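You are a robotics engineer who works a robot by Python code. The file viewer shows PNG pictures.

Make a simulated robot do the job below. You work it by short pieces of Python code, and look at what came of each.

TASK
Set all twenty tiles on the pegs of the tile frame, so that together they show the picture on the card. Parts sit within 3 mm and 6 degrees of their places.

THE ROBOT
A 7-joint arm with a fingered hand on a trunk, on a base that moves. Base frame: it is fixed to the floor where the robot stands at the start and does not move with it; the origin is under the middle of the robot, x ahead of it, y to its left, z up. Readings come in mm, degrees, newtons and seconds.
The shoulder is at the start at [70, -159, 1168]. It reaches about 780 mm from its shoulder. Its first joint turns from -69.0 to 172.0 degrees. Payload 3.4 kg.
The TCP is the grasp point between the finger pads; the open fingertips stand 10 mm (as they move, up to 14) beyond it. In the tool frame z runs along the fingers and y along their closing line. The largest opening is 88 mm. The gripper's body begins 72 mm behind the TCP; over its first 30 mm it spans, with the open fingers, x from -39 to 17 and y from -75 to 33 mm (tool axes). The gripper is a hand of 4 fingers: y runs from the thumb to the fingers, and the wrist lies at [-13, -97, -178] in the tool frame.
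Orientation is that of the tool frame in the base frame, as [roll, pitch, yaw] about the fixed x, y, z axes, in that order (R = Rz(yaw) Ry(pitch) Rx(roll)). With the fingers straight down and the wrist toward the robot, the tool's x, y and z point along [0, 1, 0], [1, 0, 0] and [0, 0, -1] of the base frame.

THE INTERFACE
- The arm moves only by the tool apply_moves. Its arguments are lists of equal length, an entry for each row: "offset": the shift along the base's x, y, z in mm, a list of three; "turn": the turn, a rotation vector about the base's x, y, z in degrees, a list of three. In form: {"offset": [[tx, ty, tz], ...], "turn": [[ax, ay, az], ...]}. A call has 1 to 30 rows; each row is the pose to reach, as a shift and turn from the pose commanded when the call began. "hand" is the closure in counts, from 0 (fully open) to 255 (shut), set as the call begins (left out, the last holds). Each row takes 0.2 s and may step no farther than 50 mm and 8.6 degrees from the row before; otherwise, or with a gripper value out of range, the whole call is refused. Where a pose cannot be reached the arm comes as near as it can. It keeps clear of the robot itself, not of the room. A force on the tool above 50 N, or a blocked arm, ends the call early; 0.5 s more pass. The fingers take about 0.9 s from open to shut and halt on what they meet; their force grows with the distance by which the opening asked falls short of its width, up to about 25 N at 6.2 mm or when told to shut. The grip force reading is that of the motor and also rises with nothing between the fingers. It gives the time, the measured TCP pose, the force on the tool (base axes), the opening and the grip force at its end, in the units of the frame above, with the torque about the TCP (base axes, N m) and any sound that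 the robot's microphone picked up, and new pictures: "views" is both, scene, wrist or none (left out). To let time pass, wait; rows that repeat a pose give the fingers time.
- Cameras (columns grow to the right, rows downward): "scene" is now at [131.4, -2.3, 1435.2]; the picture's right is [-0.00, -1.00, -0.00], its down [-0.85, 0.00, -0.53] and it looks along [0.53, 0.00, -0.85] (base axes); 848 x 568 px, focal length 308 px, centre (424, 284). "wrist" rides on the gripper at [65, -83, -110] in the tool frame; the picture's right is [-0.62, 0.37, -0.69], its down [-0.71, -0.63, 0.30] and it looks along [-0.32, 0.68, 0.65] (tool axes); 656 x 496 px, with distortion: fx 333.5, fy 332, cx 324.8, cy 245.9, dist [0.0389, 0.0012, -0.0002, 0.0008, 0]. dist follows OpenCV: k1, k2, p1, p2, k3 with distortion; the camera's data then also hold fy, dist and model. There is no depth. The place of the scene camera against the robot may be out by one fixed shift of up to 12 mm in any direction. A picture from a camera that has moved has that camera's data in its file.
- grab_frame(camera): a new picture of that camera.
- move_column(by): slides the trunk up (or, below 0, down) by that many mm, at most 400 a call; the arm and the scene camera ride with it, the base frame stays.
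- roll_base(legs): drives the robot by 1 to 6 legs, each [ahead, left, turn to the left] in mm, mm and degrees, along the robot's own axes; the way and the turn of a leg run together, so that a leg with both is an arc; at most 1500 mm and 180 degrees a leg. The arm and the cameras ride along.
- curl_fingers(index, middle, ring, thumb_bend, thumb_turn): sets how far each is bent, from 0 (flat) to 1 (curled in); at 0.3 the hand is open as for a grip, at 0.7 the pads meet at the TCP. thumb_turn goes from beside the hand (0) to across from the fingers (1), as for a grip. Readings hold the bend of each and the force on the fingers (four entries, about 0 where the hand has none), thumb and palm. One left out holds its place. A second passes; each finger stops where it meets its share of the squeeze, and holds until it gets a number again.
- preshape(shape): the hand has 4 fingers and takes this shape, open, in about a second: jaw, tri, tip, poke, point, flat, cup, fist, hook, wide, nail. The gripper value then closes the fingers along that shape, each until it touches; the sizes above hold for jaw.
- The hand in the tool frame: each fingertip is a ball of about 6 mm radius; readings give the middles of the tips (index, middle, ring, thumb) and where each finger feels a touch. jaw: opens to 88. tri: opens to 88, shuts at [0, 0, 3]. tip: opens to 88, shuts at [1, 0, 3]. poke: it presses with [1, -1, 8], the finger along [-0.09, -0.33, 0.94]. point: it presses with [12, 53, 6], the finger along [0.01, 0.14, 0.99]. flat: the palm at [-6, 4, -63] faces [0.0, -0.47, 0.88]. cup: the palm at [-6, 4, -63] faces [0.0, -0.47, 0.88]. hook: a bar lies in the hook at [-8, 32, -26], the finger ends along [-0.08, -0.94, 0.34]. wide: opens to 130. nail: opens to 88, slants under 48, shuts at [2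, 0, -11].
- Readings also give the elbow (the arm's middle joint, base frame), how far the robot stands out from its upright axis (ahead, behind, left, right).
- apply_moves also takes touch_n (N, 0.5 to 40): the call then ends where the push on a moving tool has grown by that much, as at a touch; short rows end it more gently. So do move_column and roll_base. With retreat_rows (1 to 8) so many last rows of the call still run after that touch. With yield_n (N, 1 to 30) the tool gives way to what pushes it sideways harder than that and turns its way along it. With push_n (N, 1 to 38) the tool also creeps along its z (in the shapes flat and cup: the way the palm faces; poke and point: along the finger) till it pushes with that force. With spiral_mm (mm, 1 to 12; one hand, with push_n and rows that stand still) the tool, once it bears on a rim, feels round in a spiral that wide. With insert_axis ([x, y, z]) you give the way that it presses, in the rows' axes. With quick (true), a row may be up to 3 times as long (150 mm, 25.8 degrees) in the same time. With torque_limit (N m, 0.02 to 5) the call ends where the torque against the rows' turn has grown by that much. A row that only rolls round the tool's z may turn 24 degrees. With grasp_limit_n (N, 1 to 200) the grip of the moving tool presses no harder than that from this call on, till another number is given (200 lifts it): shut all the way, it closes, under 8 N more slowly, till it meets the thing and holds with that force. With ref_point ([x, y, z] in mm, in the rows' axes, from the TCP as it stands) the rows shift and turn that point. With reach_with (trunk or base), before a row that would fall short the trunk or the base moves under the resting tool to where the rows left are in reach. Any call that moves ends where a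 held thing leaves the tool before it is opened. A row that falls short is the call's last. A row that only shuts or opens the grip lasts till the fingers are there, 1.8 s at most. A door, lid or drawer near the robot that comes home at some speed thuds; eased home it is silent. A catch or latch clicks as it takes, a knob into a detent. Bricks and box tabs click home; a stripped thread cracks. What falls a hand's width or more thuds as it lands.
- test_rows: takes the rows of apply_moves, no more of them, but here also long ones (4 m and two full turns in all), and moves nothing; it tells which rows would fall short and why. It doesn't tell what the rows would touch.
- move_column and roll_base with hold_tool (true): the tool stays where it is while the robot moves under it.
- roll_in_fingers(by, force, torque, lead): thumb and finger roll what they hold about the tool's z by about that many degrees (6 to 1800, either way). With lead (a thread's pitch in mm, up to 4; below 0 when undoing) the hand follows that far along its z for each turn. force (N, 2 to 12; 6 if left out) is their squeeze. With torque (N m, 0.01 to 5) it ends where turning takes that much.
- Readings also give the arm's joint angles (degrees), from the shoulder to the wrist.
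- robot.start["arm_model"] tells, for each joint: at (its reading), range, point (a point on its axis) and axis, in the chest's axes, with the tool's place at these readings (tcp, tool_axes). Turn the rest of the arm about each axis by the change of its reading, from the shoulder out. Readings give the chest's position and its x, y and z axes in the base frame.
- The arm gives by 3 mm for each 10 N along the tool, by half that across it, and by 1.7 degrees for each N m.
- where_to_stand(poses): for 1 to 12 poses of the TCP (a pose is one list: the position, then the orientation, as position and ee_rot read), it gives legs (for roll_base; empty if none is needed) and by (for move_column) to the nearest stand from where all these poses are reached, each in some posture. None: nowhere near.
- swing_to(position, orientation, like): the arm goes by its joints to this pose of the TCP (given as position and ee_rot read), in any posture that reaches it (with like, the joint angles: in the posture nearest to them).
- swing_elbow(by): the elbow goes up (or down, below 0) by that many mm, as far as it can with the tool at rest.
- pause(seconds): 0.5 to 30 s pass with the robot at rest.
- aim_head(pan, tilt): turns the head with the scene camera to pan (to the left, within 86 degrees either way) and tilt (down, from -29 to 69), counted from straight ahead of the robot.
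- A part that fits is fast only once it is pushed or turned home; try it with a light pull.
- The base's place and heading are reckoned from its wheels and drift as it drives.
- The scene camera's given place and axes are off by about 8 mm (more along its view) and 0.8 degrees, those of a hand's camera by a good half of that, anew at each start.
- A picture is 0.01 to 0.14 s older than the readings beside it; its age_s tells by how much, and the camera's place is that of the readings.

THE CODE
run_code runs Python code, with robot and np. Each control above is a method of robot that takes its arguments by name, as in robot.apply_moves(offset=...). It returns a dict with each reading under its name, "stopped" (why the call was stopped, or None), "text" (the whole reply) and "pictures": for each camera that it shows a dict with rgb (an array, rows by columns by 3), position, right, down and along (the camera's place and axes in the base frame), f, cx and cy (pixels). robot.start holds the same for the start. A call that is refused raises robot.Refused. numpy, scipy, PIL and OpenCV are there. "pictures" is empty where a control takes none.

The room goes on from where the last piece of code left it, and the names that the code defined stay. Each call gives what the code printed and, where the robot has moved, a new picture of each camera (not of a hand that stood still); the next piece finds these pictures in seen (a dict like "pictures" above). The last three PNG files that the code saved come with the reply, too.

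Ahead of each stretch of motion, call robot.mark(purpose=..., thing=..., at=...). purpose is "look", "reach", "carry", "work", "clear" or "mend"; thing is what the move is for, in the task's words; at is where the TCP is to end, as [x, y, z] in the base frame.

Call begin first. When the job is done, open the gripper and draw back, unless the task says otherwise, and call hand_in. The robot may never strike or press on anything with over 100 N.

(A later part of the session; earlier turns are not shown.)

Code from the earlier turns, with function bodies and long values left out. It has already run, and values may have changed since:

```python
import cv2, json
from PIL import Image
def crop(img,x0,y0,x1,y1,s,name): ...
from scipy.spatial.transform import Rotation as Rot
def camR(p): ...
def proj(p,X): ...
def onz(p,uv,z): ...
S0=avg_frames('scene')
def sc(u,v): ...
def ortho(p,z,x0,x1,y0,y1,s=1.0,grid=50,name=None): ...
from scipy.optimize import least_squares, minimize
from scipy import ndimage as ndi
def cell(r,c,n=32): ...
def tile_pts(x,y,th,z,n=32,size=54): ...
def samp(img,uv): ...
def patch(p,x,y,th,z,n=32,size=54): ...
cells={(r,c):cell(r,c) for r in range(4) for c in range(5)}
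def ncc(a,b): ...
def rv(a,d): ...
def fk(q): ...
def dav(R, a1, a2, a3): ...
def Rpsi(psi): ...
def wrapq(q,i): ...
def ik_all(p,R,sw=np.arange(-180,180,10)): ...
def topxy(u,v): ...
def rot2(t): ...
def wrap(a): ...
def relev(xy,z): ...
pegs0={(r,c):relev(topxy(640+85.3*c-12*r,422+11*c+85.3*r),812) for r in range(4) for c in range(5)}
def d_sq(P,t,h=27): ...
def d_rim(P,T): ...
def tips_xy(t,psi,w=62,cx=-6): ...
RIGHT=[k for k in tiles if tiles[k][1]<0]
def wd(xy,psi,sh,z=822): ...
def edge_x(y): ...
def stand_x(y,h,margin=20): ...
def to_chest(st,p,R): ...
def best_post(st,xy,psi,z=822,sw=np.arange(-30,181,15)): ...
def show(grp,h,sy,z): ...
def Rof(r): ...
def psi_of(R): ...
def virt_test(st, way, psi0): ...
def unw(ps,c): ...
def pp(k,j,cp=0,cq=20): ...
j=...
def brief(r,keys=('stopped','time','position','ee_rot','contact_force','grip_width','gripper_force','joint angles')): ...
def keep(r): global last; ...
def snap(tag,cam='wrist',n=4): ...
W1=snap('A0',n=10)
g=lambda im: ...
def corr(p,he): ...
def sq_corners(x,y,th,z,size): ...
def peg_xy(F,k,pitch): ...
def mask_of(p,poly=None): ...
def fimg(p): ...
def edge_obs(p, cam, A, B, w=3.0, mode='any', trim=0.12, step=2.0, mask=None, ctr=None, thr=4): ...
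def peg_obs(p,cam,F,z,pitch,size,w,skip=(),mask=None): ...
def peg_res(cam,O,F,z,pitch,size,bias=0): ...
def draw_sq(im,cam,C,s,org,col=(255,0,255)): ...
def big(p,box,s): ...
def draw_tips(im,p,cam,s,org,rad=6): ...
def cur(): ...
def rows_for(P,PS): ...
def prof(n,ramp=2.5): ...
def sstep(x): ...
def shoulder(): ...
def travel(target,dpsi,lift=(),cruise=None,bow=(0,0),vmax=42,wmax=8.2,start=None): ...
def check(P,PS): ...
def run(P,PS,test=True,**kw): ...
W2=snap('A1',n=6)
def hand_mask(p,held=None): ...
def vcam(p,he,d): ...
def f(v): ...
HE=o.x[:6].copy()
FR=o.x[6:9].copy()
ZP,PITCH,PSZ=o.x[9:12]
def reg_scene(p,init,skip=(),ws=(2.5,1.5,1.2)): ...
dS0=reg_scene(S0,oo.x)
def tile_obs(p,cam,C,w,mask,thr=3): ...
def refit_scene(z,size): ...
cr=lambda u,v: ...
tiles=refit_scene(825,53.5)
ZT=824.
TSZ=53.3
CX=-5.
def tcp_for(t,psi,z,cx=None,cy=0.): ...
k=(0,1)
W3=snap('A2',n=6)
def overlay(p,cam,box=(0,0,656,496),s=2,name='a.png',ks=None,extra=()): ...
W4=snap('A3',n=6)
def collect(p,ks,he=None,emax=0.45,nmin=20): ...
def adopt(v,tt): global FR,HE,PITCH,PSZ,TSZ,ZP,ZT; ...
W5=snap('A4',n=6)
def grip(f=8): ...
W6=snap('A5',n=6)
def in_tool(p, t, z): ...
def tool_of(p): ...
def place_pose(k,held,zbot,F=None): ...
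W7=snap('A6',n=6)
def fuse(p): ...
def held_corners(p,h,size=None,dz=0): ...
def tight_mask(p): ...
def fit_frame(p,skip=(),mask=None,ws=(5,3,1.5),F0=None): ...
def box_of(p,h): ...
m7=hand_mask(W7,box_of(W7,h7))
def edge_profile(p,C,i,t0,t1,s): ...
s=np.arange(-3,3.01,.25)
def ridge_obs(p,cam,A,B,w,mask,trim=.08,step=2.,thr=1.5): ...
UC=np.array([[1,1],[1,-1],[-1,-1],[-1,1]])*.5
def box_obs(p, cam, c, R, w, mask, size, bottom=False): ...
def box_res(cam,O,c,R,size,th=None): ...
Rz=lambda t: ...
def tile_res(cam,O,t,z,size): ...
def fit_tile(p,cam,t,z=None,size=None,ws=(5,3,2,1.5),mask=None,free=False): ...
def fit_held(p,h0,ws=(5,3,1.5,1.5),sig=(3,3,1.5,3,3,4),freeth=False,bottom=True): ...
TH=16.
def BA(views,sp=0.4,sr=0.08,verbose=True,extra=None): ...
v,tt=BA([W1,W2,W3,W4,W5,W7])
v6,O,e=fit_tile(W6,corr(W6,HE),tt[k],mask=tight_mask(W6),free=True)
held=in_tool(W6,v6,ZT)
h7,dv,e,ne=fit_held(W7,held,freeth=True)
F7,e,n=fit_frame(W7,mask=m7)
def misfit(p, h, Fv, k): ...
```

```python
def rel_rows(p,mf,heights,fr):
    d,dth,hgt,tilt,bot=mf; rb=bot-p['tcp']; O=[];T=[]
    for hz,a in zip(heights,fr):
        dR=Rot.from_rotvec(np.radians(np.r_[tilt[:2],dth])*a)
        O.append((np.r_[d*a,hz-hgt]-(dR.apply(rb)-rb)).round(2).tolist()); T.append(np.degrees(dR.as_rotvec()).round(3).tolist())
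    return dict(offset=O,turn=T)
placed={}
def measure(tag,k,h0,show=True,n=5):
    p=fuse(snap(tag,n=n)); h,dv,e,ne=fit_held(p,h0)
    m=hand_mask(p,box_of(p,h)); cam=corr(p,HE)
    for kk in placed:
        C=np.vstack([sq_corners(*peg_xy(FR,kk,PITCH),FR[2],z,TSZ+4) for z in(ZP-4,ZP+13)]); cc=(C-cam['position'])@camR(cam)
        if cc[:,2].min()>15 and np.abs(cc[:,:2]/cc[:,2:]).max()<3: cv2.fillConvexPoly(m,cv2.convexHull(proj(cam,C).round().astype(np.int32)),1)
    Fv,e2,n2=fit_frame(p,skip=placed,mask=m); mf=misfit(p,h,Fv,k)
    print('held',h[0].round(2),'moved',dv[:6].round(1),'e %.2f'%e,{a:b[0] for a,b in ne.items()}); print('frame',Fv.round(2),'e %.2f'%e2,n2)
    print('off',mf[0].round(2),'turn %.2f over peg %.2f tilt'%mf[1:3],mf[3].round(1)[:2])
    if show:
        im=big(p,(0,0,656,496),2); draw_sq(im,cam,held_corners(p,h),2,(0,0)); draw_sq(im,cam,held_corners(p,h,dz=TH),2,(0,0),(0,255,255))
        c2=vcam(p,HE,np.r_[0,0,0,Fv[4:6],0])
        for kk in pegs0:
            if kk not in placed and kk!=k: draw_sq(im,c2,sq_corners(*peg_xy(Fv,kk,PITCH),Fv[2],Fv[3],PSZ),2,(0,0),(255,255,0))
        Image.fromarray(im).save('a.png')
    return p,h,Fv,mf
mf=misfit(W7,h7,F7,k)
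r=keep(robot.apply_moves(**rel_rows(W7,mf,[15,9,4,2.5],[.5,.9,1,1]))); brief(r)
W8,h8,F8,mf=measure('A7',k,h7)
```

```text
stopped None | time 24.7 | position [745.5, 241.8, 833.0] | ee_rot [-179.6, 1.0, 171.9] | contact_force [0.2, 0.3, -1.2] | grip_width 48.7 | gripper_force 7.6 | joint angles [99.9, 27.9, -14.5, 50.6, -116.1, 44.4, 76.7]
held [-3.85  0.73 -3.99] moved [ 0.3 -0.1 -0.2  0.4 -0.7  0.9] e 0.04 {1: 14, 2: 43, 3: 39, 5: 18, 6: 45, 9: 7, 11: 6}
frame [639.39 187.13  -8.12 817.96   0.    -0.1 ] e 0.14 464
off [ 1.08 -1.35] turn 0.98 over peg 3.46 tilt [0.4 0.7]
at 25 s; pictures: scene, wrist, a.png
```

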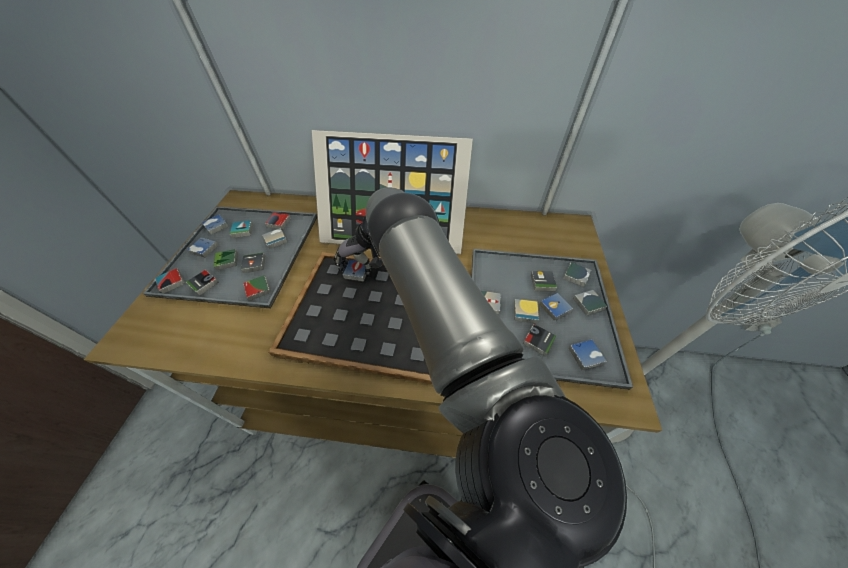

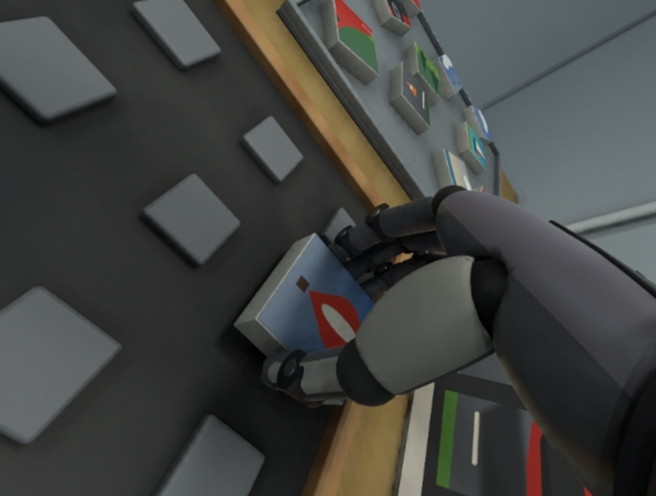

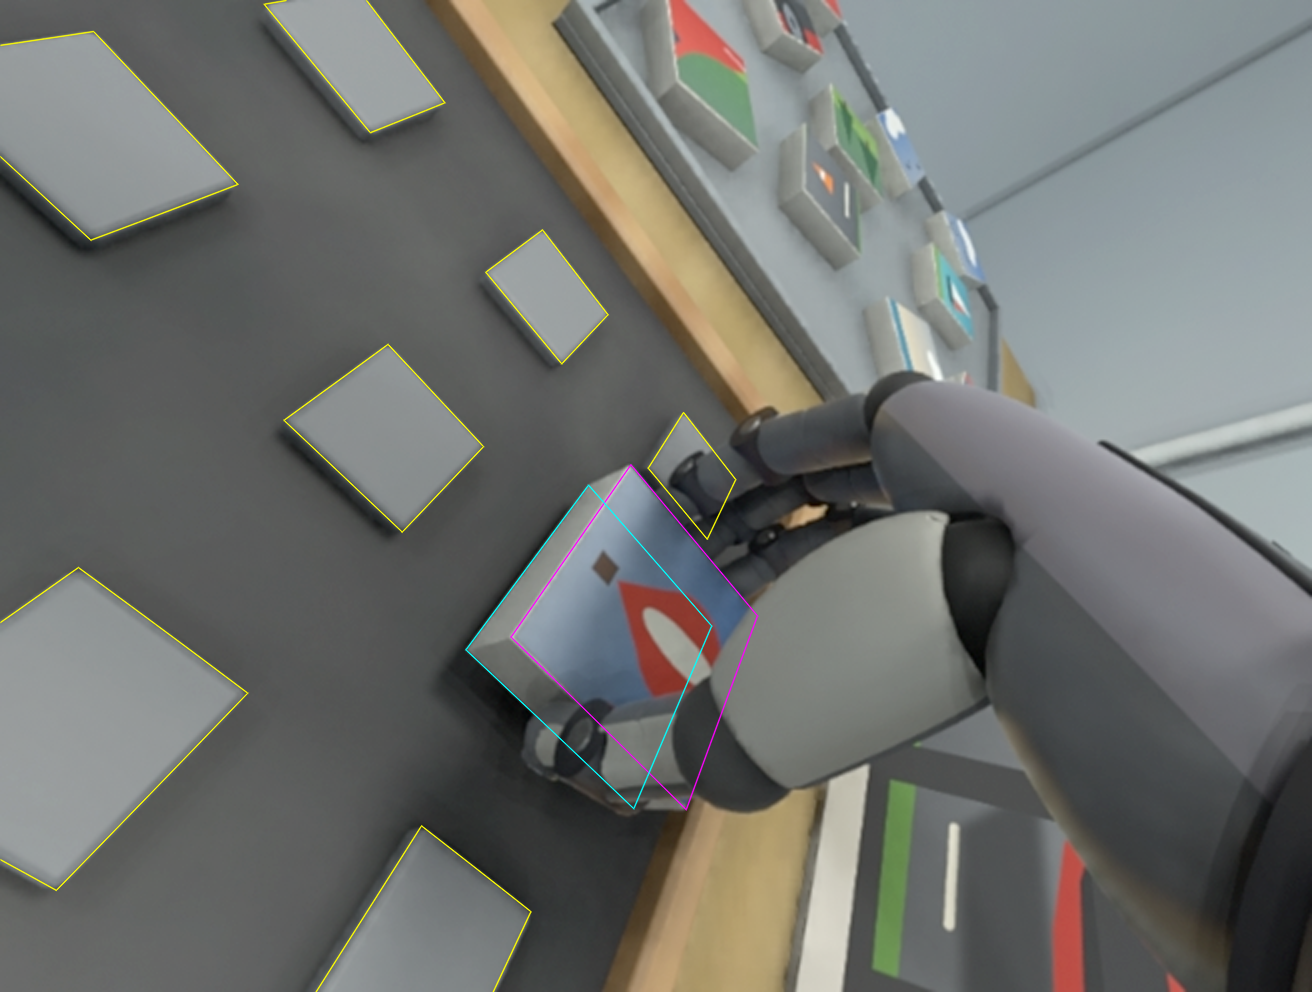

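```python
r=keep(robot.apply_moves(**rel_rows(W8,mf,[2.5,1.5,0.3,-1,-2.2,-3.4,-4.6,-5.8,-7,-8.2],[.7]+[1]*9),touch_n=3)); brief(r); print(r['finger forces'],r.get('touch'))
W9,h9,F9,mf=measure('A8',k,h8)
```

```text
stopped stopped in row 10: the force on the tool changed by as much as was asked; the commanded pose now lies on the row's line, as far along as the tool got | time 27.4 | position [748.6, 240.6, 823.2] | ee_rot [179.8, 0.4, 172.9] | contact_force [-1.0, 1.3, 0.0] | grip_width 48.7 | gripper_force 8.1 | joint angles [96.4, 28.6, -14.0, 46.3, -115.8, 46.7, 77.2]
[4.4, 2.4, 1.0, 0.0, 7.4, 0.1] [[5.4, 26.8, 2.9], [-8.8, 26.4, 3.3], [-22.8, 25.9, -0.1], [0.3, -28.1, 2.1]]
held [-3.88  1.04 -4.07] moved [-0.   0.3 -0.1  0.2 -0.2  0. ] e 0.07 {1: 15, 2: 43, 3: 39, 5: 18, 6: 44, 9: 6, 11: 6}
frame [639.53 187.22  -8.14 817.3   -0.18  -0.02] e 0.18 449
off [-0.84  0.2 ] turn 0.02 over peg -5.45 tilt [0.2 0.3]
at 27 s; pictures: scene, wrist, a.png
```

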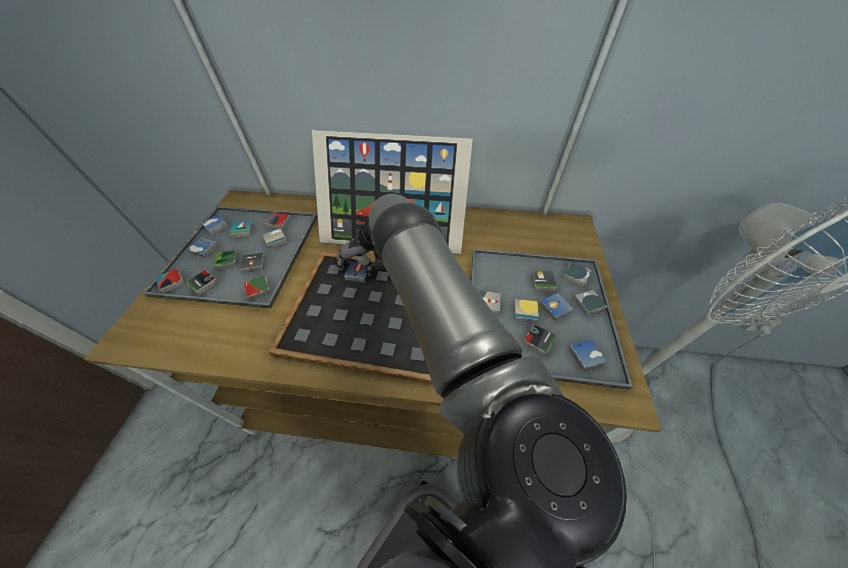

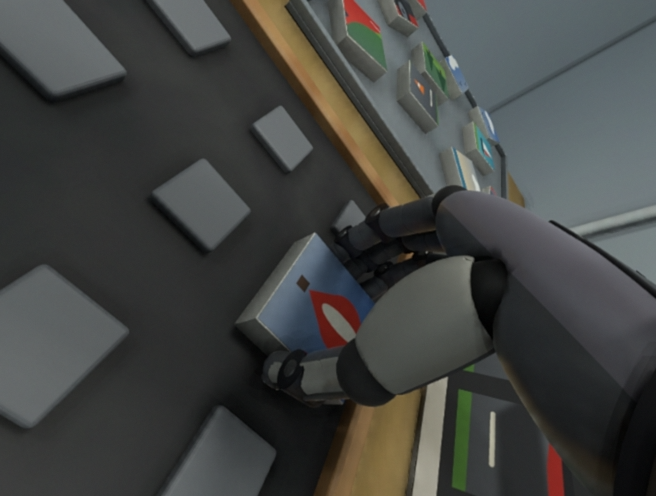

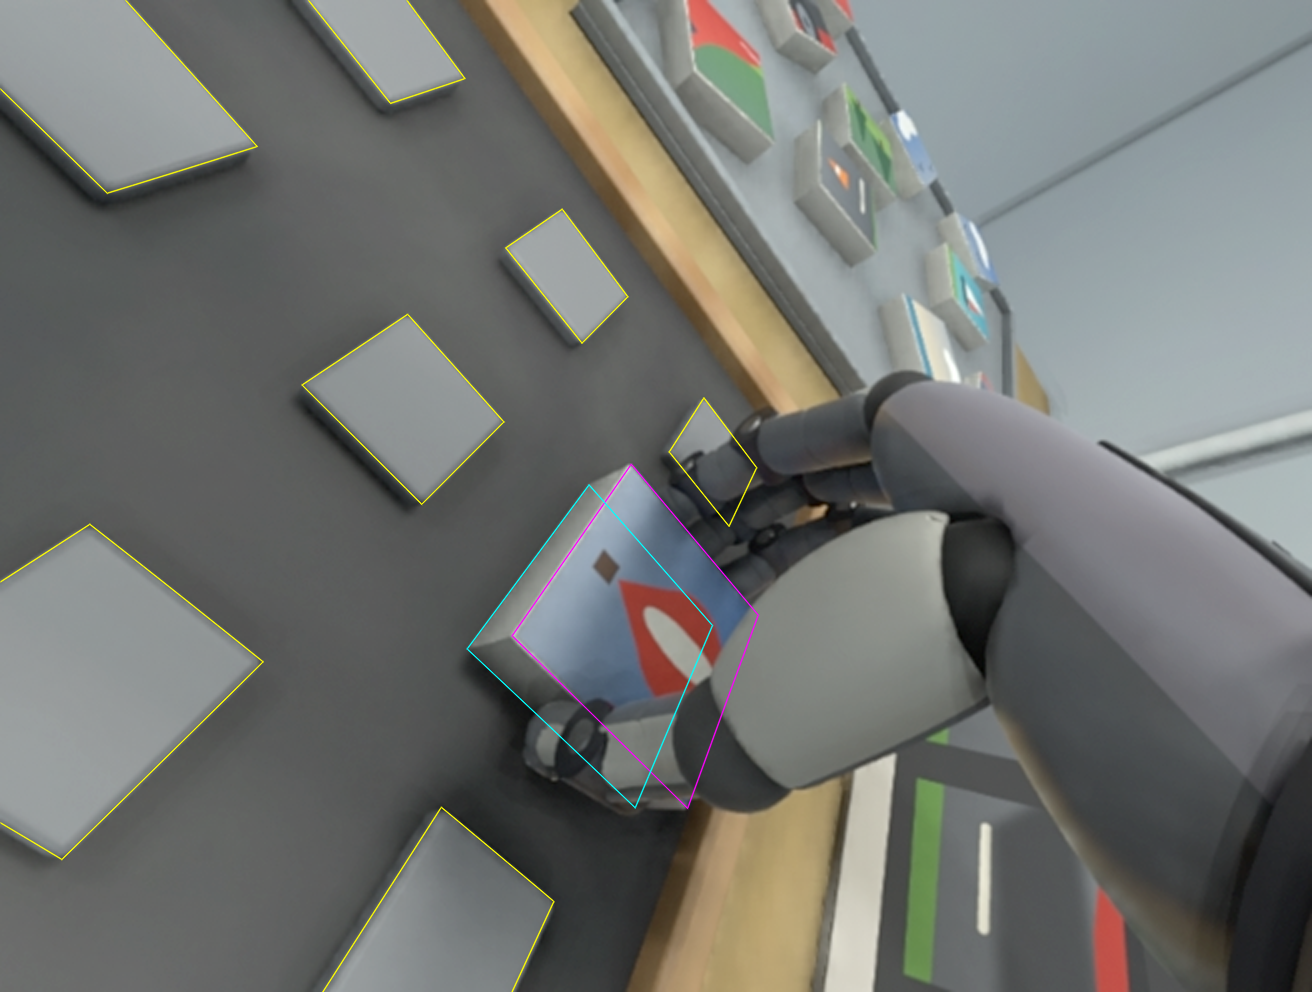

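```python
def release(hand=100,shift=(0,0),up=(5,14,26)):
    p0,R0,ps0=cur(); s=list(shift)
    robot.mark(purpose='clear',thing=NAME[k],at=(p0+[s[0],s[1],up[-1]]).round().tolist())
    r=keep(robot.apply_moves(offset=[s+[0]]+[s+[u] for u in up],turn=[[0,0,0]]*(len(up)+1),hand=hand)); brief(r); print('  tips',r['fingertips']); return r
NAME={(0,0):'cloud and birds',(0,1):'red balloon',(0,2):'big cloud',(0,3):'small cloud',(0,4):'yellow balloon',(1,0):'left mountain',(1,1):'right mountain',(1,2):'lighthouse',(1,3):'sun',(1,4):'evening cloud',(2,0):'trees',(2,1):"car's bonnet",(2,2):"car's door",(2,3):"car's rear",(2,4):'sailing boat',(3,0):'road post',(3,1):'bumper',(3,2):'front wheel',(3,3):'rear wheel',(3,4):'traffic cone'}
NAME={a:'tile with the '+b for a,b in NAME.items()}
release()
def verify(tag,k,show=True):
    p=fuse(snap(tag,n=4)); cam=corr(p,HE); m=hand_mask(p); placed[k]=None; m2=m.copy()
    for kk in placed:
        C=np.vstack([sq_corners(*peg_xy(FR,kk,PITCH),FR[2],z,TSZ+4) for z in(ZP-5,ZP+12)]); cc=(C-cam['position'])@camR(cam)
        if cc[:,2].min()>15 and np.abs(cc[:,:2]/cc[:,2:]).max()<3: cv2.fillConvexPoly(m2,cv2.convexHull(proj(cam,C).round().astype(np.int32)),1)
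    Fv,e2,n2=fit_frame(p,skip=placed,mask=m2); c2=vcam(p,HE,np.r_[0,0,0,Fv[4:6],0]); im=big(p,(0,0,656,496),2)
    for kk in placed:
        t=np.r_[peg_xy(Fv,kk,PITCH),Fv[2]]; v=np.r_[0,0,TOPZ,0]; ok=True
        for w in(5,3,1.5):
            O=box_obs(p,c2,np.r_[t[:2],Fv[3]]+v[:3],Rz(t[2]+v[3]),w,m,TSZ)
            if len(O)<25 or sum((O[:,0]==i).sum()>=5 for i in range(4))<3: ok=False; break
            o=least_squares(lambda u:np.r_[box_res(c2,O,np.r_[t[:2],Fv[3]]+u[:3],Rz(t[2]+u[3]),TSZ),(u-[0,0,TOPZ,0])*.1],v,loss='cauchy',f_scale=max(.35,w/4)); v=o.x
        if ok:
            print('  seated',kk,'dx dy top turn',v.round(2),'e %.2f'%np.median(np.abs(o.fun[:-4])),len(O)); draw_sq(im,c2,sq_corners(*(t[:2]+v[:2]),t[2]+v[3],Fv[3]+v[2],TSZ),2,(0,0))
            if kk==k: placed[k]=v
    print('  frame',Fv.round(2),n2)
    if show: Image.fromarray(im).save('v.png')
    return p
TOPZ=10.5
W10=verify('A9',k)
crop(g(W4['rgb']),110,190,190,260,10,'a.png'); crop(g(W5['rgb']),135,165,215,235,10,'b.png')
```

```text
stopped None | time 29.8 | position [748.4, 241.8, 850.1] | ee_rot [179.8, 0.4, 172.9] | contact_force [-0.3, -0.1, 0.0] | grip_width 53.7 | gripper_force 0.1 | joint angles [102.0, 27.9, -16.4, 50.9, -116.5, 47.1, 77.4]
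  tips [[4.5, 33.1, 3.3], [-8.8, 32.7, 3.6], [-23.2, 33.3, -0.2], [-0.4, -32.6, 2.6]]
  seated (0, 1) dx dy top turn [ 0.68 -0.2  10.33  0.04] e 0.03 105
  frame [640.69 187.98  -8.18 819.05   0.     0.08] 454
at 30 s; pictures: scene, wrist, v.png, a.png, b.png
```

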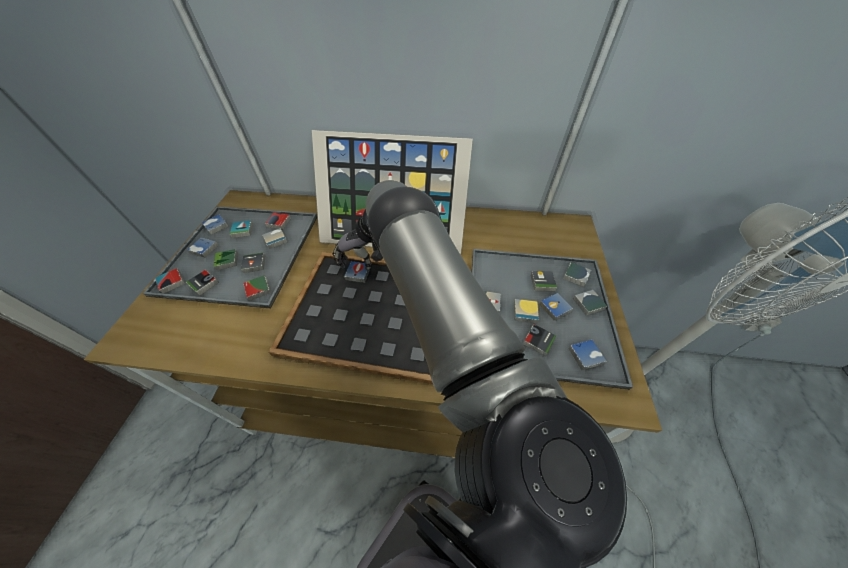

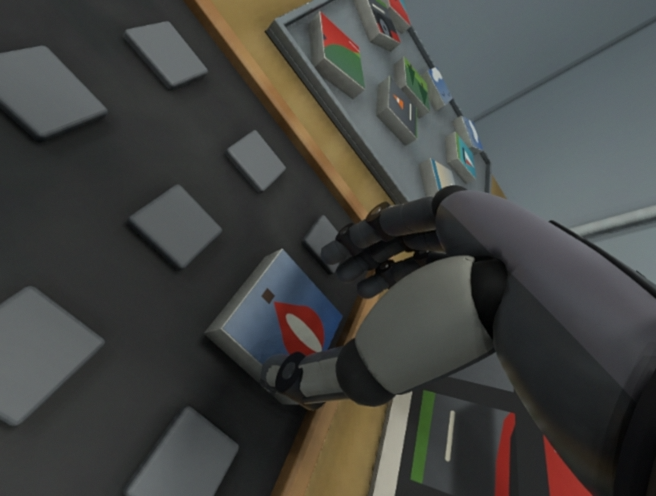

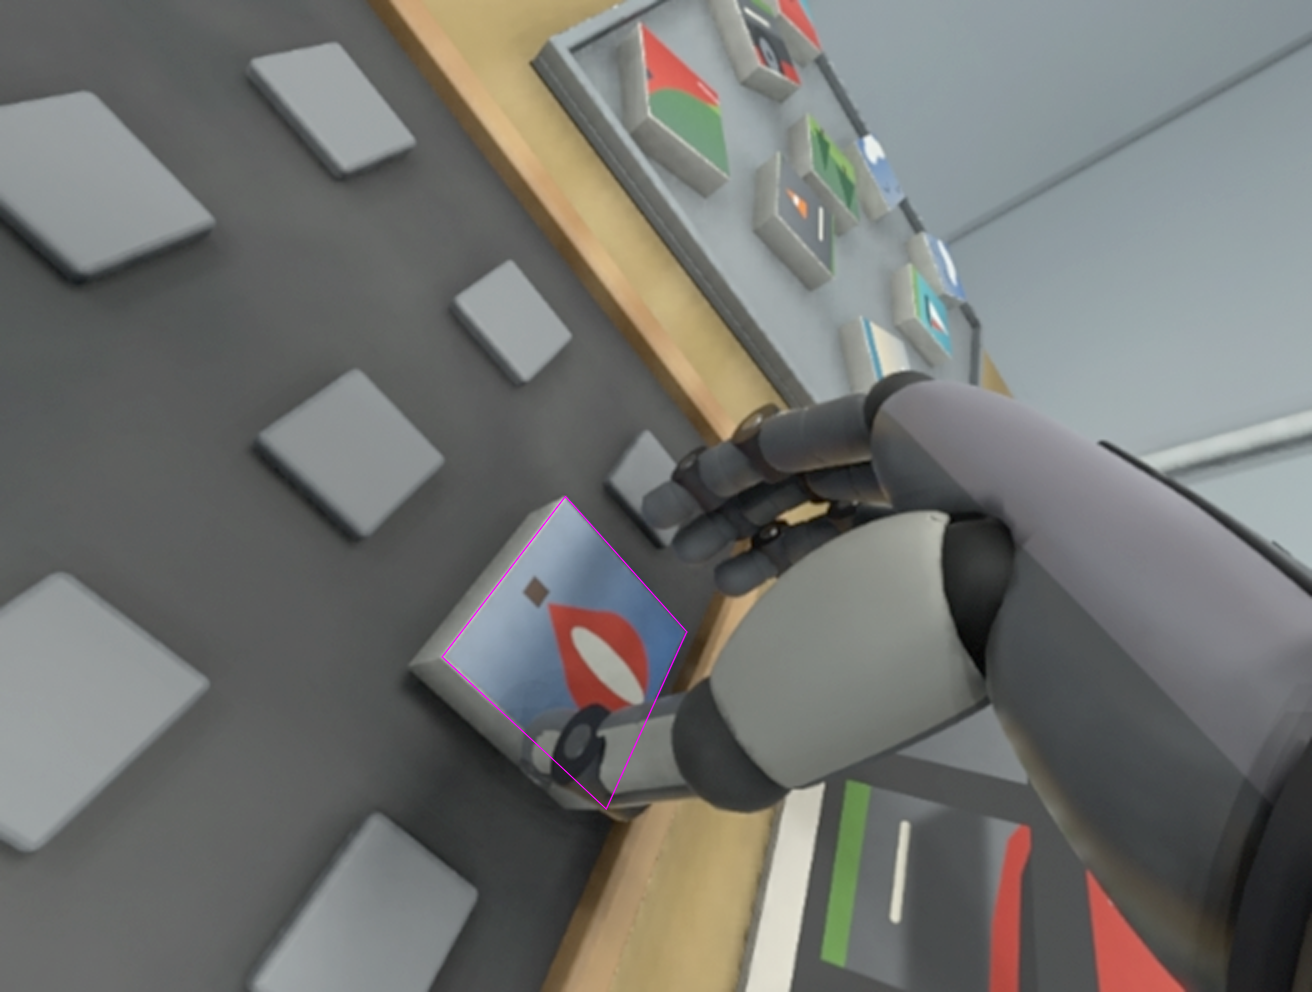

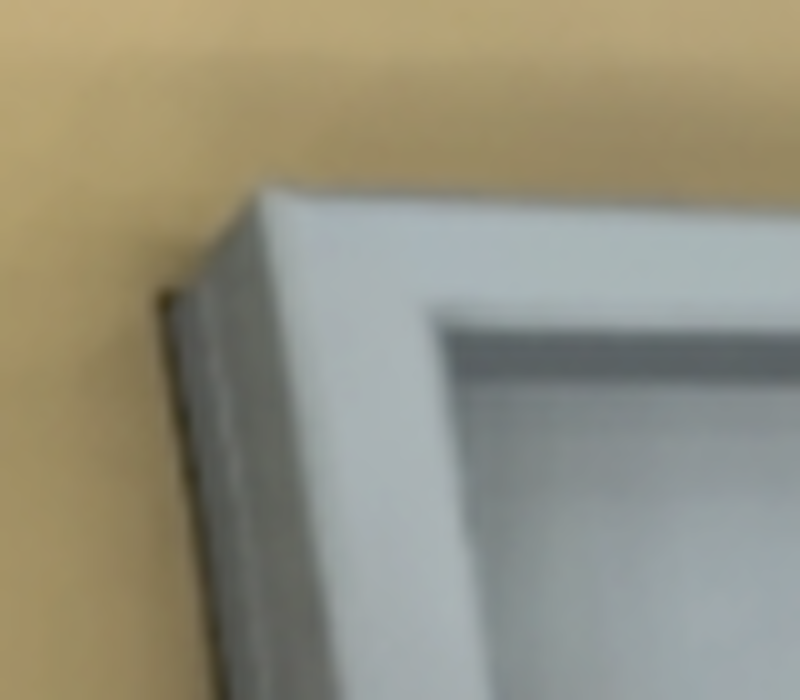

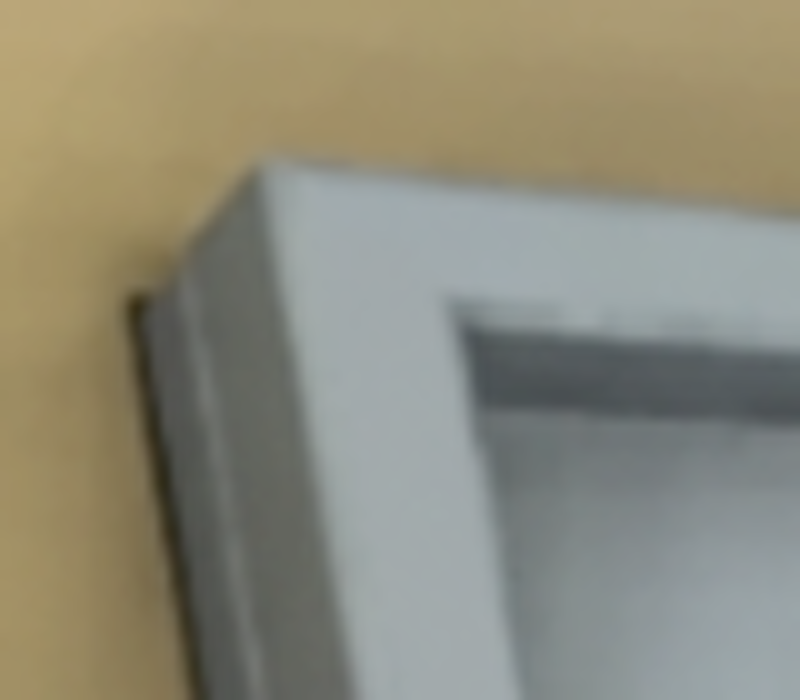

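```python
for p,org,top,bot in((W5,(135,165),(268,160),(182,258)),(W4,(110,190),(263,186),(200,270))):
    c=corr(p,HE); U=lambda q:(np.array(q)+.5)/10-.5+org
    X=onz(c,U(bot),806.8)[0]; oo=least_squares(lambda h:proj(c,X+[0,0,h[0]])[0]-U(top),[8]); print('rim',X.round(1),oo.x.round(1),oo.fun.round(1))
for p in (W8,W9,W10): p['tileO']={}
CAL=[W1,W2,W3,W4,W5,W7,W8,W9,W10]
v,tt=BA(CAL); adopt(v,tt)
dS0=reg_scene(S0,dS0); S0c=corr(S0,dS0)
tl=refit_scene(ZT,53.4)
for kk in tt: print(kk,(tl[kk]-tt[kk]).round(1))
tiles=tl; tiles.update({kk:tt[kk].copy() for kk in tt})
def from_top(u,v,z): return onz(S0c,proj(S0,np.r_[topxy(u,v),825]),z)[0,:2]
ZR=814.8
trayR=np.array([onz(S0c,sc(*q),ZR)[0,:2] for q in [(163,113),(959,155),(1123,895),(122,833)]])
sl=lambda u,v:(115+(u+.5)/7-.5,150+(v+.5)/7-.5)
trayL=np.array([onz(S0c,sl(*q),ZR)[0,:2] for q in [(508,96),(1203,113),(922,712),(72,678)]])
print(trayR.round(),trayL.round(),np.linalg.norm(trayR-np.roll(trayR,1,0),axis=1).round(),np.linalg.norm(trayL-np.roll(trayL,1,0),axis=1).round())
def tips_xy(t,psi,half=35.5,cx=-5):
    R=Rpsi(psi)[:2,:2]; L=np.array([[5,half],[-9,half],[-23,half],[0,-half]])-[cx,0]; return t[:2]+L@R.T
def options(grp,T,sh):
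  for k_ in grp:
    if k_ in placed: continue
    t=tiles[k_]; print(k_,t.round())
    for j in range(4):
        psi=float(wrap(t[2]+90*j)); pq=float(wrap(FR[2]+90*j)); P=tips_xy(t,psi)
        bl={o:round(d_sq(P,tiles[o]).min()-6) for o in grp if o!=k_ and o not in placed and d_sq(P,tiles[o]).min()-6<5}
        a,b=wd(t[:2],psi,sh),wd(peg_xy(FR,k_,PITCH),pq,sh)
        if max(a,b)<585: print('    j',j,'psi %4.0f ->%4.0f'%(psi,pq),'reach %3.0f %3.0f'%(a,b),'rim',(d_rim(P,T)-6).round(),bl)
print(shoulder()); options(RIGHT,trayR,shoulder())
```

```text
rim [854.7 -77.8 806.8] [8.5] [-0.1 -0. ]
rim [854.7 -77.9 806.8] [9.] [0.6 0.5]
HE [-0.51 -0.75 -1.68  0.03 -0.38 -0.25] [0.69 0.59 0.67 0.14 0.07 0.13]
F,ZP,pitch,psz,ZT,TSZ [640.27 187.25  -8.08 817.87  68.01  29.64 822.77  53.85] [0.45 0.5  0.19 0.96 0.15 0.07 0.49 0.25]
view shifts [0.7  0.56 0.88 0.09 0.1  0.08]
scene reg [  5.47 -11.27   3.8    0.42   0.11   0.68   0.02] 241 0.13
(0, 1) [-50.2 -41.4 -10.3]
(0, 3) [-0.6  0.5  0.2]
(0, 4) [1.  1.2 0.7]
(1, 2) [ 0.1 -0.4 -0.5]
(1, 3) [-0.   1.6 -0.5]
(3, 0) [ 1.2 -1.8 -1.7]
[[ 846.  -83.]
 [ 814. -408.]
 [ 471. -375.]
 [ 499.  -50.]] [[1013.  747.]
 [ 994.  424.]
 [ 648.  449.]
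 [ 670.  773.]] [348. 327. 345. 326.] [344. 324. 347. 325.]
[ 256.27958  -39.0202  1169.68616]
(3, 0) [ 740. -252.    0.]
    j 0 psi    0 ->  -8 reach 479 461 rim [ 48.  47.  45. 118.] {}
(1, 1) [ 768. -348. -120.]
    j 1 psi  -30 ->  82 reach 529 497 rim [10. 15. 18. 69.] {}
(1, 0) [ 677. -354.   21.]
    j 0 psi   21 ->  -8 reach 521 521 rim [59. 46. 34. 23.] {}
(0, 4) [ 661. -269.  119.]
    j 0 psi  119 ->  -8 reach 581 413 rim [141. 149. 157.  86.] {(1, 3): 1}
    j 1 psi -151 ->  82 reach 540 495 rim [ 89. 101. 112. 128.] {}
    j 3 psi   29 -> -98 reach 467 527 rim [136. 128. 121. 101.] {}
(1, 3) [ 645. -193.   -7.]
    j 0 psi   -7 ->  -8 reach 371 386 rim [114. 128. 142. 116.] {}
    j 1 psi   83 ->  82 reach 493 445 rim [ 87.  88.  88. 145.] {}
    j 2 psi  173 -> 172 reach 537 555 rim [116. 116. 104. 129.] {(3, 3): -2}
    j 3 psi  -97 -> -98 reach 427 510 rim [156. 146. 132.  88.] {}
(1, 2) [ 667. -103.  -98.]
    j 0 psi  -98 ->  -8 reach 448 425 rim [67. 66. 65. -5.] {}
    j 1 psi   -8 ->  82 reach 362 467 rim [22. 36. 50. 24.] {}
    j 3 psi  172 -> -98 reach 540 553 rim [39. 25. 11. 37.] {}
(3, 1) [550. -82. -94.]
    j 0 psi  -94 ->  -8 reach 338 403 rim [ 56.  44.  30. -15.] {}
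    j 1 psi   -4 ->  82 reach 264 397 rim [10. 24. 38. 12.] {}
    j 2 psi   86 -> 172 reach 372 525 rim [-14. -15. -15.  43.] {}
    j 3 psi  176 -> -98 reach 428 529 rim [12. 12.  4. 25.] {}
(3, 3) [ 567. -209.   56.]
    j 0 psi   56 ->  -8 reach 409 300 rim [ 84.  96. 108.  54.] {}
    j 1 psi  146 ->  82 reach 483 330 rim [ 40.  46.  53. 105.] {}
    j 2 psi -124 -> 172 reach 401 443 rim [68. 55. 43. 97.] {}
    j 3 psi  -34 -> -98 reach 308 421 rim [112. 105.  98.  47.] {}
(0, 3) [ 534. -308.   17.]
    j 0 psi   17 ->  -8 reach 400 439 rim [80. 76. 64. 16.] {}
    j 1 psi  107 ->  82 reach 508 506 rim [28. 41. 54. 32.] {}
    j 3 psi  -73 -> -98 reach 343 561 rim [38. 32. 27. 42.] {}
at 30 s; pictures: none, as the robot has not moved
```

```python
TSZ=53.9; TOPZ=10.3; GZ=-1.5; OPEN=80
def plan(target,psi,lift=(),drop=(),cruise=860,dpsi=None,bows=None):
    p0,R0,ps0=cur(); sh=shoulder(); target=np.array(target,float); top=target+[0,0,drop[0] if drop else 0]
    dpsi=unw(psi,20)-unw(ps0,20) if dpsi is None else dpsi
    d=top[:2]-p0[:2]; n=np.array([-d[1],d[0]])/max(1,np.linalg.norm(d)); n*=np.sign(n@((top[:2]+p0[:2])/2-sh[:2])); msg=''
    for b in (bows or (0,25,-25,50,-50,80,-80,110,140)):
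        P,PS=travel(top,dpsi,lift,cruise,n*b)
        if drop: P=np.vstack([P]+[target+[0,0,z] for z in list(drop[1:])+[0]]); PS=np.r_[PS,[PS[-1]]*len(drop)]
        D=np.array([wd(p[:2],ps,sh,p[2]) for p,ps in zip(P,PS)])
        if D.min()<min(310,D[0]-3,D[-1]-3) or D.max()>max(558,D[0]+2,D[-1]+2): msg+='b%d d %.0f-%.0f; '%(b,D.min(),D.max()); continue
        c=check(P,PS)
        if c=='ok': print('path rows',len(P),'bow',b,'wrist %.0f-%.0f'%(D.min(),D.max()),'turn %.0f'%dpsi); return P,PS
        msg+='b%d %s; '%(b,c[:150])
    raise RuntimeError(msg)
def look_tile(k,show=True):
    p=fuse(snap('h%d%d'%k,n=4)); cam=corr(p,HE); v,O,e=fit_tile(p,cam,tiles[k],ws=(7,4,2,1.5),free=False)
    ne=[int((O[:,0]==i).sum()) for i in range(4)]
    err=ncc(patch(cam,*v[:3],ZT,32,53.4)[:, :],cells[k]) if v is not None else 99
    print('tile',k,None if v is None else v[:3].round(1),'moved',None if v is None else (v[:3]-tiles[k]).round(1),ne,'e %.2f'%e)
    ok=v is not None and e<.25 and sum(n>=6 for n in ne)>=3 and np.abs(v[:2]-tiles[k][:2]).max()<5
    if ok: tiles[k]=v[:3].copy(); p['tileO']={k:O}
    if show:
        im=big(p,(0,0,656,496),2)
        for o in tiles:
            if o not in placed: draw_sq(im,cam,sq_corners(*tiles[o],ZT,TSZ),2,(0,0))
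        im[-250:,-500:]=np.hstack([cell(*k,250),g(patch(cam,*tiles[k],ZT,250,53.4).clip(0,255))])
        Image.fromarray(im).save('h.png')
    assert ok,'tile not where expected'
    return p
def approach(k_,j_,hand=None,cx=None,cy=0,**kw):
    global k,j,PH,GC
    k,j=k_,j_; GC=(CX if cx is None else cx,cy); psi=float(wrap(tiles[k][2]+90*j)); T=tcp_for(tiles[k],psi,ZT+23,*GC)
    P,PS=plan(T,psi,**{'cruise':860,**kw})
    robot.mark(purpose='reach',thing=NAME[k],at=(T-[0,0,24]).round().tolist())
    run(P,PS,test=False,hand=OPEN if hand is None else hand); PH=look_tile(k)
def pick(gz=None,f=8):
    global held,PG
    gz=GZ if gz is None else gz; psi=float(wrap(tiles[k][2]+90*j)); T=tcp_for(tiles[k],psi,ZT+gz,*GC); d=T-PH['tcp']
    dR=Rot.from_matrix(Rpsi(psi)@PH['Rt'].T).as_rotvec()
    r=keep(robot.apply_moves(offset=[(d*[a,a,b]).round(2).tolist() for a,b in((.7,.2),(1,.5),(1,.8),(1,1))],turn=[(np.degrees(dR)*a).round(3).tolist() for a in(.7,1,1,1)])); brief(r)
    assert max(r['finger forces'])<1.0 and np.linalg.norm(r['contact_force'])<3.5,('touch on the way down',r['finger forces'],r.get('touch'))
    r=grip(f); assert 45<r['grip_width']<54 and r['finger forces'][4]>3
    PG=fuse(snap('g%d%d'%k,n=3)); h0=in_tool(PG,tiles[k],ZT); held,dv,e,ne=fit_held(PG,h0,ws=(6,3,1.5),sig=(3,3,1.5,1,1,4),bottom=False)
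    print('in hand',held[0].round(2),dv[:6].round(1),'e %.2f'%e,{a:b[0] for a,b in ne.items()})
def carry(hov=4.5,**kw):
    global PM,held,FM,mf
    T,psi=place_pose(k,held,ZP+hov); P,PS=plan(T,psi,**{'lift':(5,14,26),'drop':(13,4),'cruise':862,**kw})
    robot.mark(purpose='carry',thing=NAME[k],at=(T-[0,0,hov+5.7]).round().tolist())
    r=run(P,PS,test=False); print('  forces',r['finger forces']); assert r['stopped'] is None and 45<r['grip_width']<54
    PM,held,FM,mf=measure('m%d%d'%k,k,held)
approach((1,2),1); pick()
```

```text
path rows 14 bow 0 wrist 351-538 turn -91
stopped None | time 33.2 | position [666.1, -100.0, 845.6] | ee_rot [-179.7, 0.2, 81.9] | contact_force [0.7, 1.2, 0.2] | grip_width 60.2 | gripper_force 0.0 | joint angles [132.1, 36.5, -48.5, 116.4, -20.0, 30.9, 31.8]
tile (1, 2) [ 667.5 -103.1  -98.4] moved [ 0.1 -0.5 -0. ] [0, 19, 42, 25] e 0.05
stopped None | time 34.4 | position [670.0, -97.7, 821.5] | ee_rot [179.8, 0.1, 81.4] | contact_force [0.3, -1.3, 0.0] | grip_width 60.2 | gripper_force 0.1 | joint angles [126.3, 38.6, -44.3, 113.7, -16.5, 33.1, 30.8]
stopped None | time 35.4 | position [669.7, -97.9, 821.3] | ee_rot [179.8, 0.1, 81.4] | contact_force [-0.2, -0.3, -0.5] | grip_width 50.2 | gripper_force 8.0 | joint angles [126.3, 38.6, -44.3, 113.7, -16.5, 33.1, 30.8]
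  tips [[5.0, 29.5, 2.8], [-8.7, 31.1, 2.6], [-23.6, 29.6, -0.6], [1.2, -33.0, 3.3]] forces [3.2, 1.8, 1.2, 0.1, 6.3, 0.1] touch [[5.0, 25.8, 2.9], [-9.4, 24.7, 3.6], [-22.9, 24.4, -0.4], [-0.3, -27.8, 2.9]]
in hand [-4.68 -0.2  -1.37] [ 0.1  0.3 -0.3  0.   0.3  2.2] e 0.03 {1: 8, 2: 43, 3: 32}
at 35 s; pictures: scene, wrist, h.png
```

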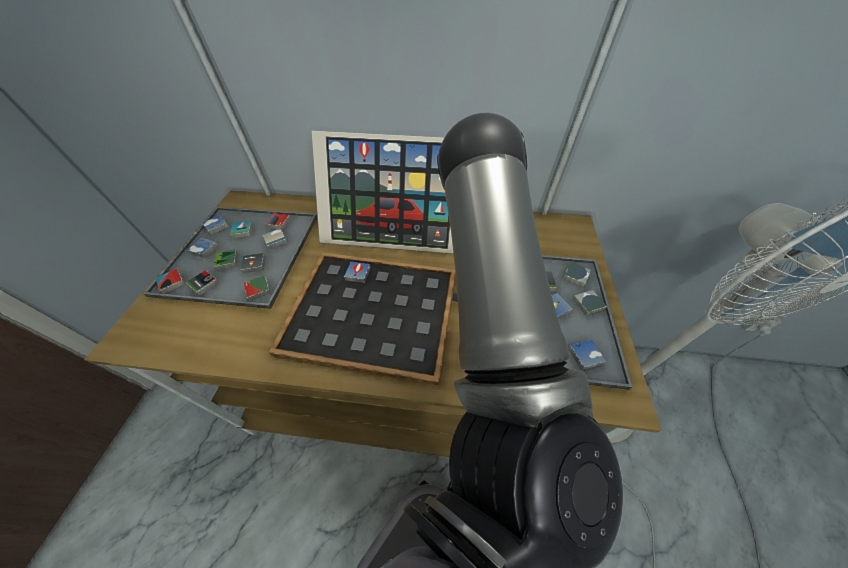

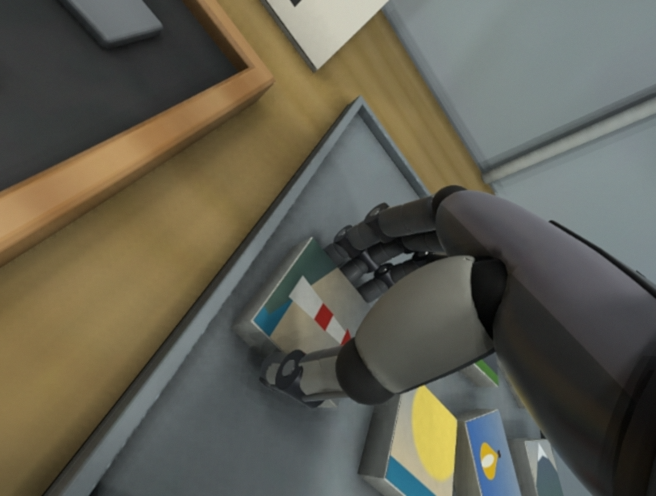

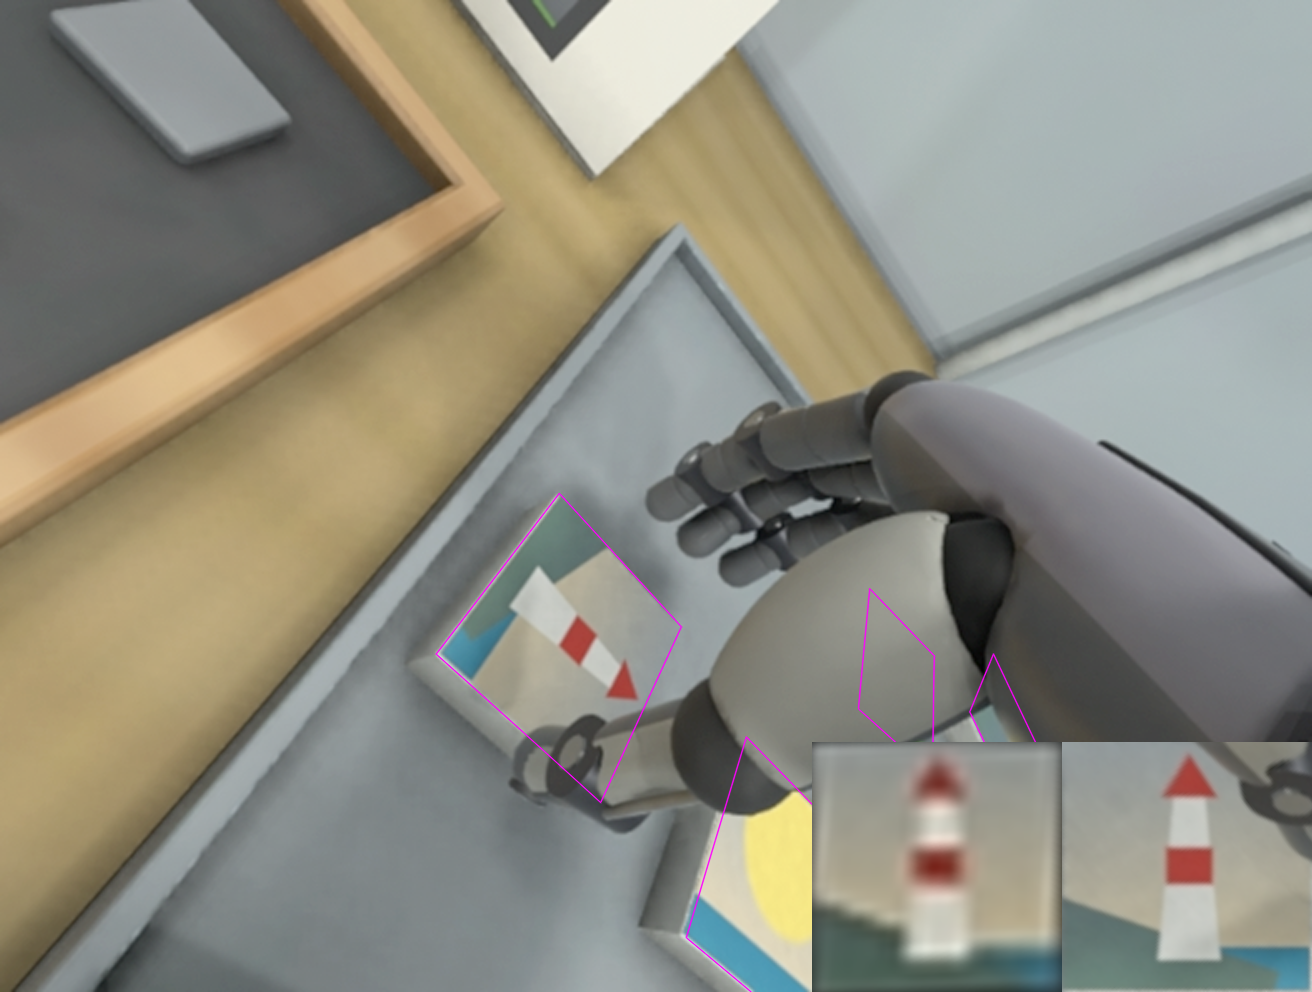

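```python
def lower(bias=(0,0)):
    global PM,held,FM,mf
    h=mf[2]; assert np.linalg.norm(mf[0])<6 and h>0.8,'far off'
    m2=(mf[0]+bias,)+mf[1:]
    hs=[max(h-1.2,1.5),max(min(h-2.5,1.5),.8),0,-1.5,-3,-4.4,-5.6,-6.7,-7.8,-8.9]
    r=keep(robot.apply_moves(**rel_rows(PM,m2,hs,[.8]+[1]*9),touch_n=3)); brief(r); print('  forces',r['finger forces'],r.get('touch'))
    PM,held,FM,mf=measure('s%d%d'%k,k,held,n=3)
    return mf[2]<-4.5 and np.abs(mf[3][:2]).max()<2.5
carry()
ok=lower(); print(ok)
```

```text
path rows 19 bow 0 wrist 347-461 turn 92
stopped None | time 39.7 | position [668.9, 183.9, 836.7] | ee_rot [179.8, -0.3, 173.8] | contact_force [0.0, 0.4, -0.1] | grip_width 48.4 | gripper_force 7.5 | joint angles [118.4, 31.7, -18.4, 85.1, -105.3, 37.5, 48.8]
  forces [3.9, 2.5, 1.3, 0.1, 7.5, 0.0]
held [-4.63  0.06 -1.29] moved [ 0.   0.3  0.1  0.5 -1.1  0.4] e 0.06 {1: 7, 2: 43, 3: 38, 5: 20, 6: 44, 9: 7, 11: 6}
frame [640.35 188.08  -8.05 818.07   0.08   0.05] e 0.18 625
off [0.55 0.73] turn 0.53 over peg 4.11 tilt [0.4 0.3]
stopped stopped in row 10: the force on the tool changed by as much as was asked; the commanded pose now lies on the row's line, as far along as the tool got | time 42.4 | position [669.4, 183.5, 828.1] | ee_rot [179.7, -0.5, 174.2] | contact_force [0.2, 1.1, 1.4] | grip_width 48.4 | gripper_force 8.1 | joint angles [116.9, 32.9, -16.8, 83.8, -106.5, 37.0, 48.7]
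  forces [3.9, 2.6, 1.4, 0.1, 7.6, 0.0] [[4.6, 26.0, 4.6], [-9.2, 24.1, 2.8], [-22.7, 25.2, -0.4], [0.1, -27.3, 1.6]]
held [-4.97  0.22 -1.35] moved [-0.3  0.2 -0.1 -0.  -0.1 -0.3] e 0.08 {1: 7, 2: 43, 3: 36, 5: 19, 6: 44, 9: 7, 11: 6}
frame [639.8  187.21  -8.11 818.78   0.04  -0.13] e 0.16 617
off [0.01 0.27] turn -0.20 over peg -5.12 tilt [0.3 0.3]
True
at 42 s; pictures: scene, wrist, a.png
```

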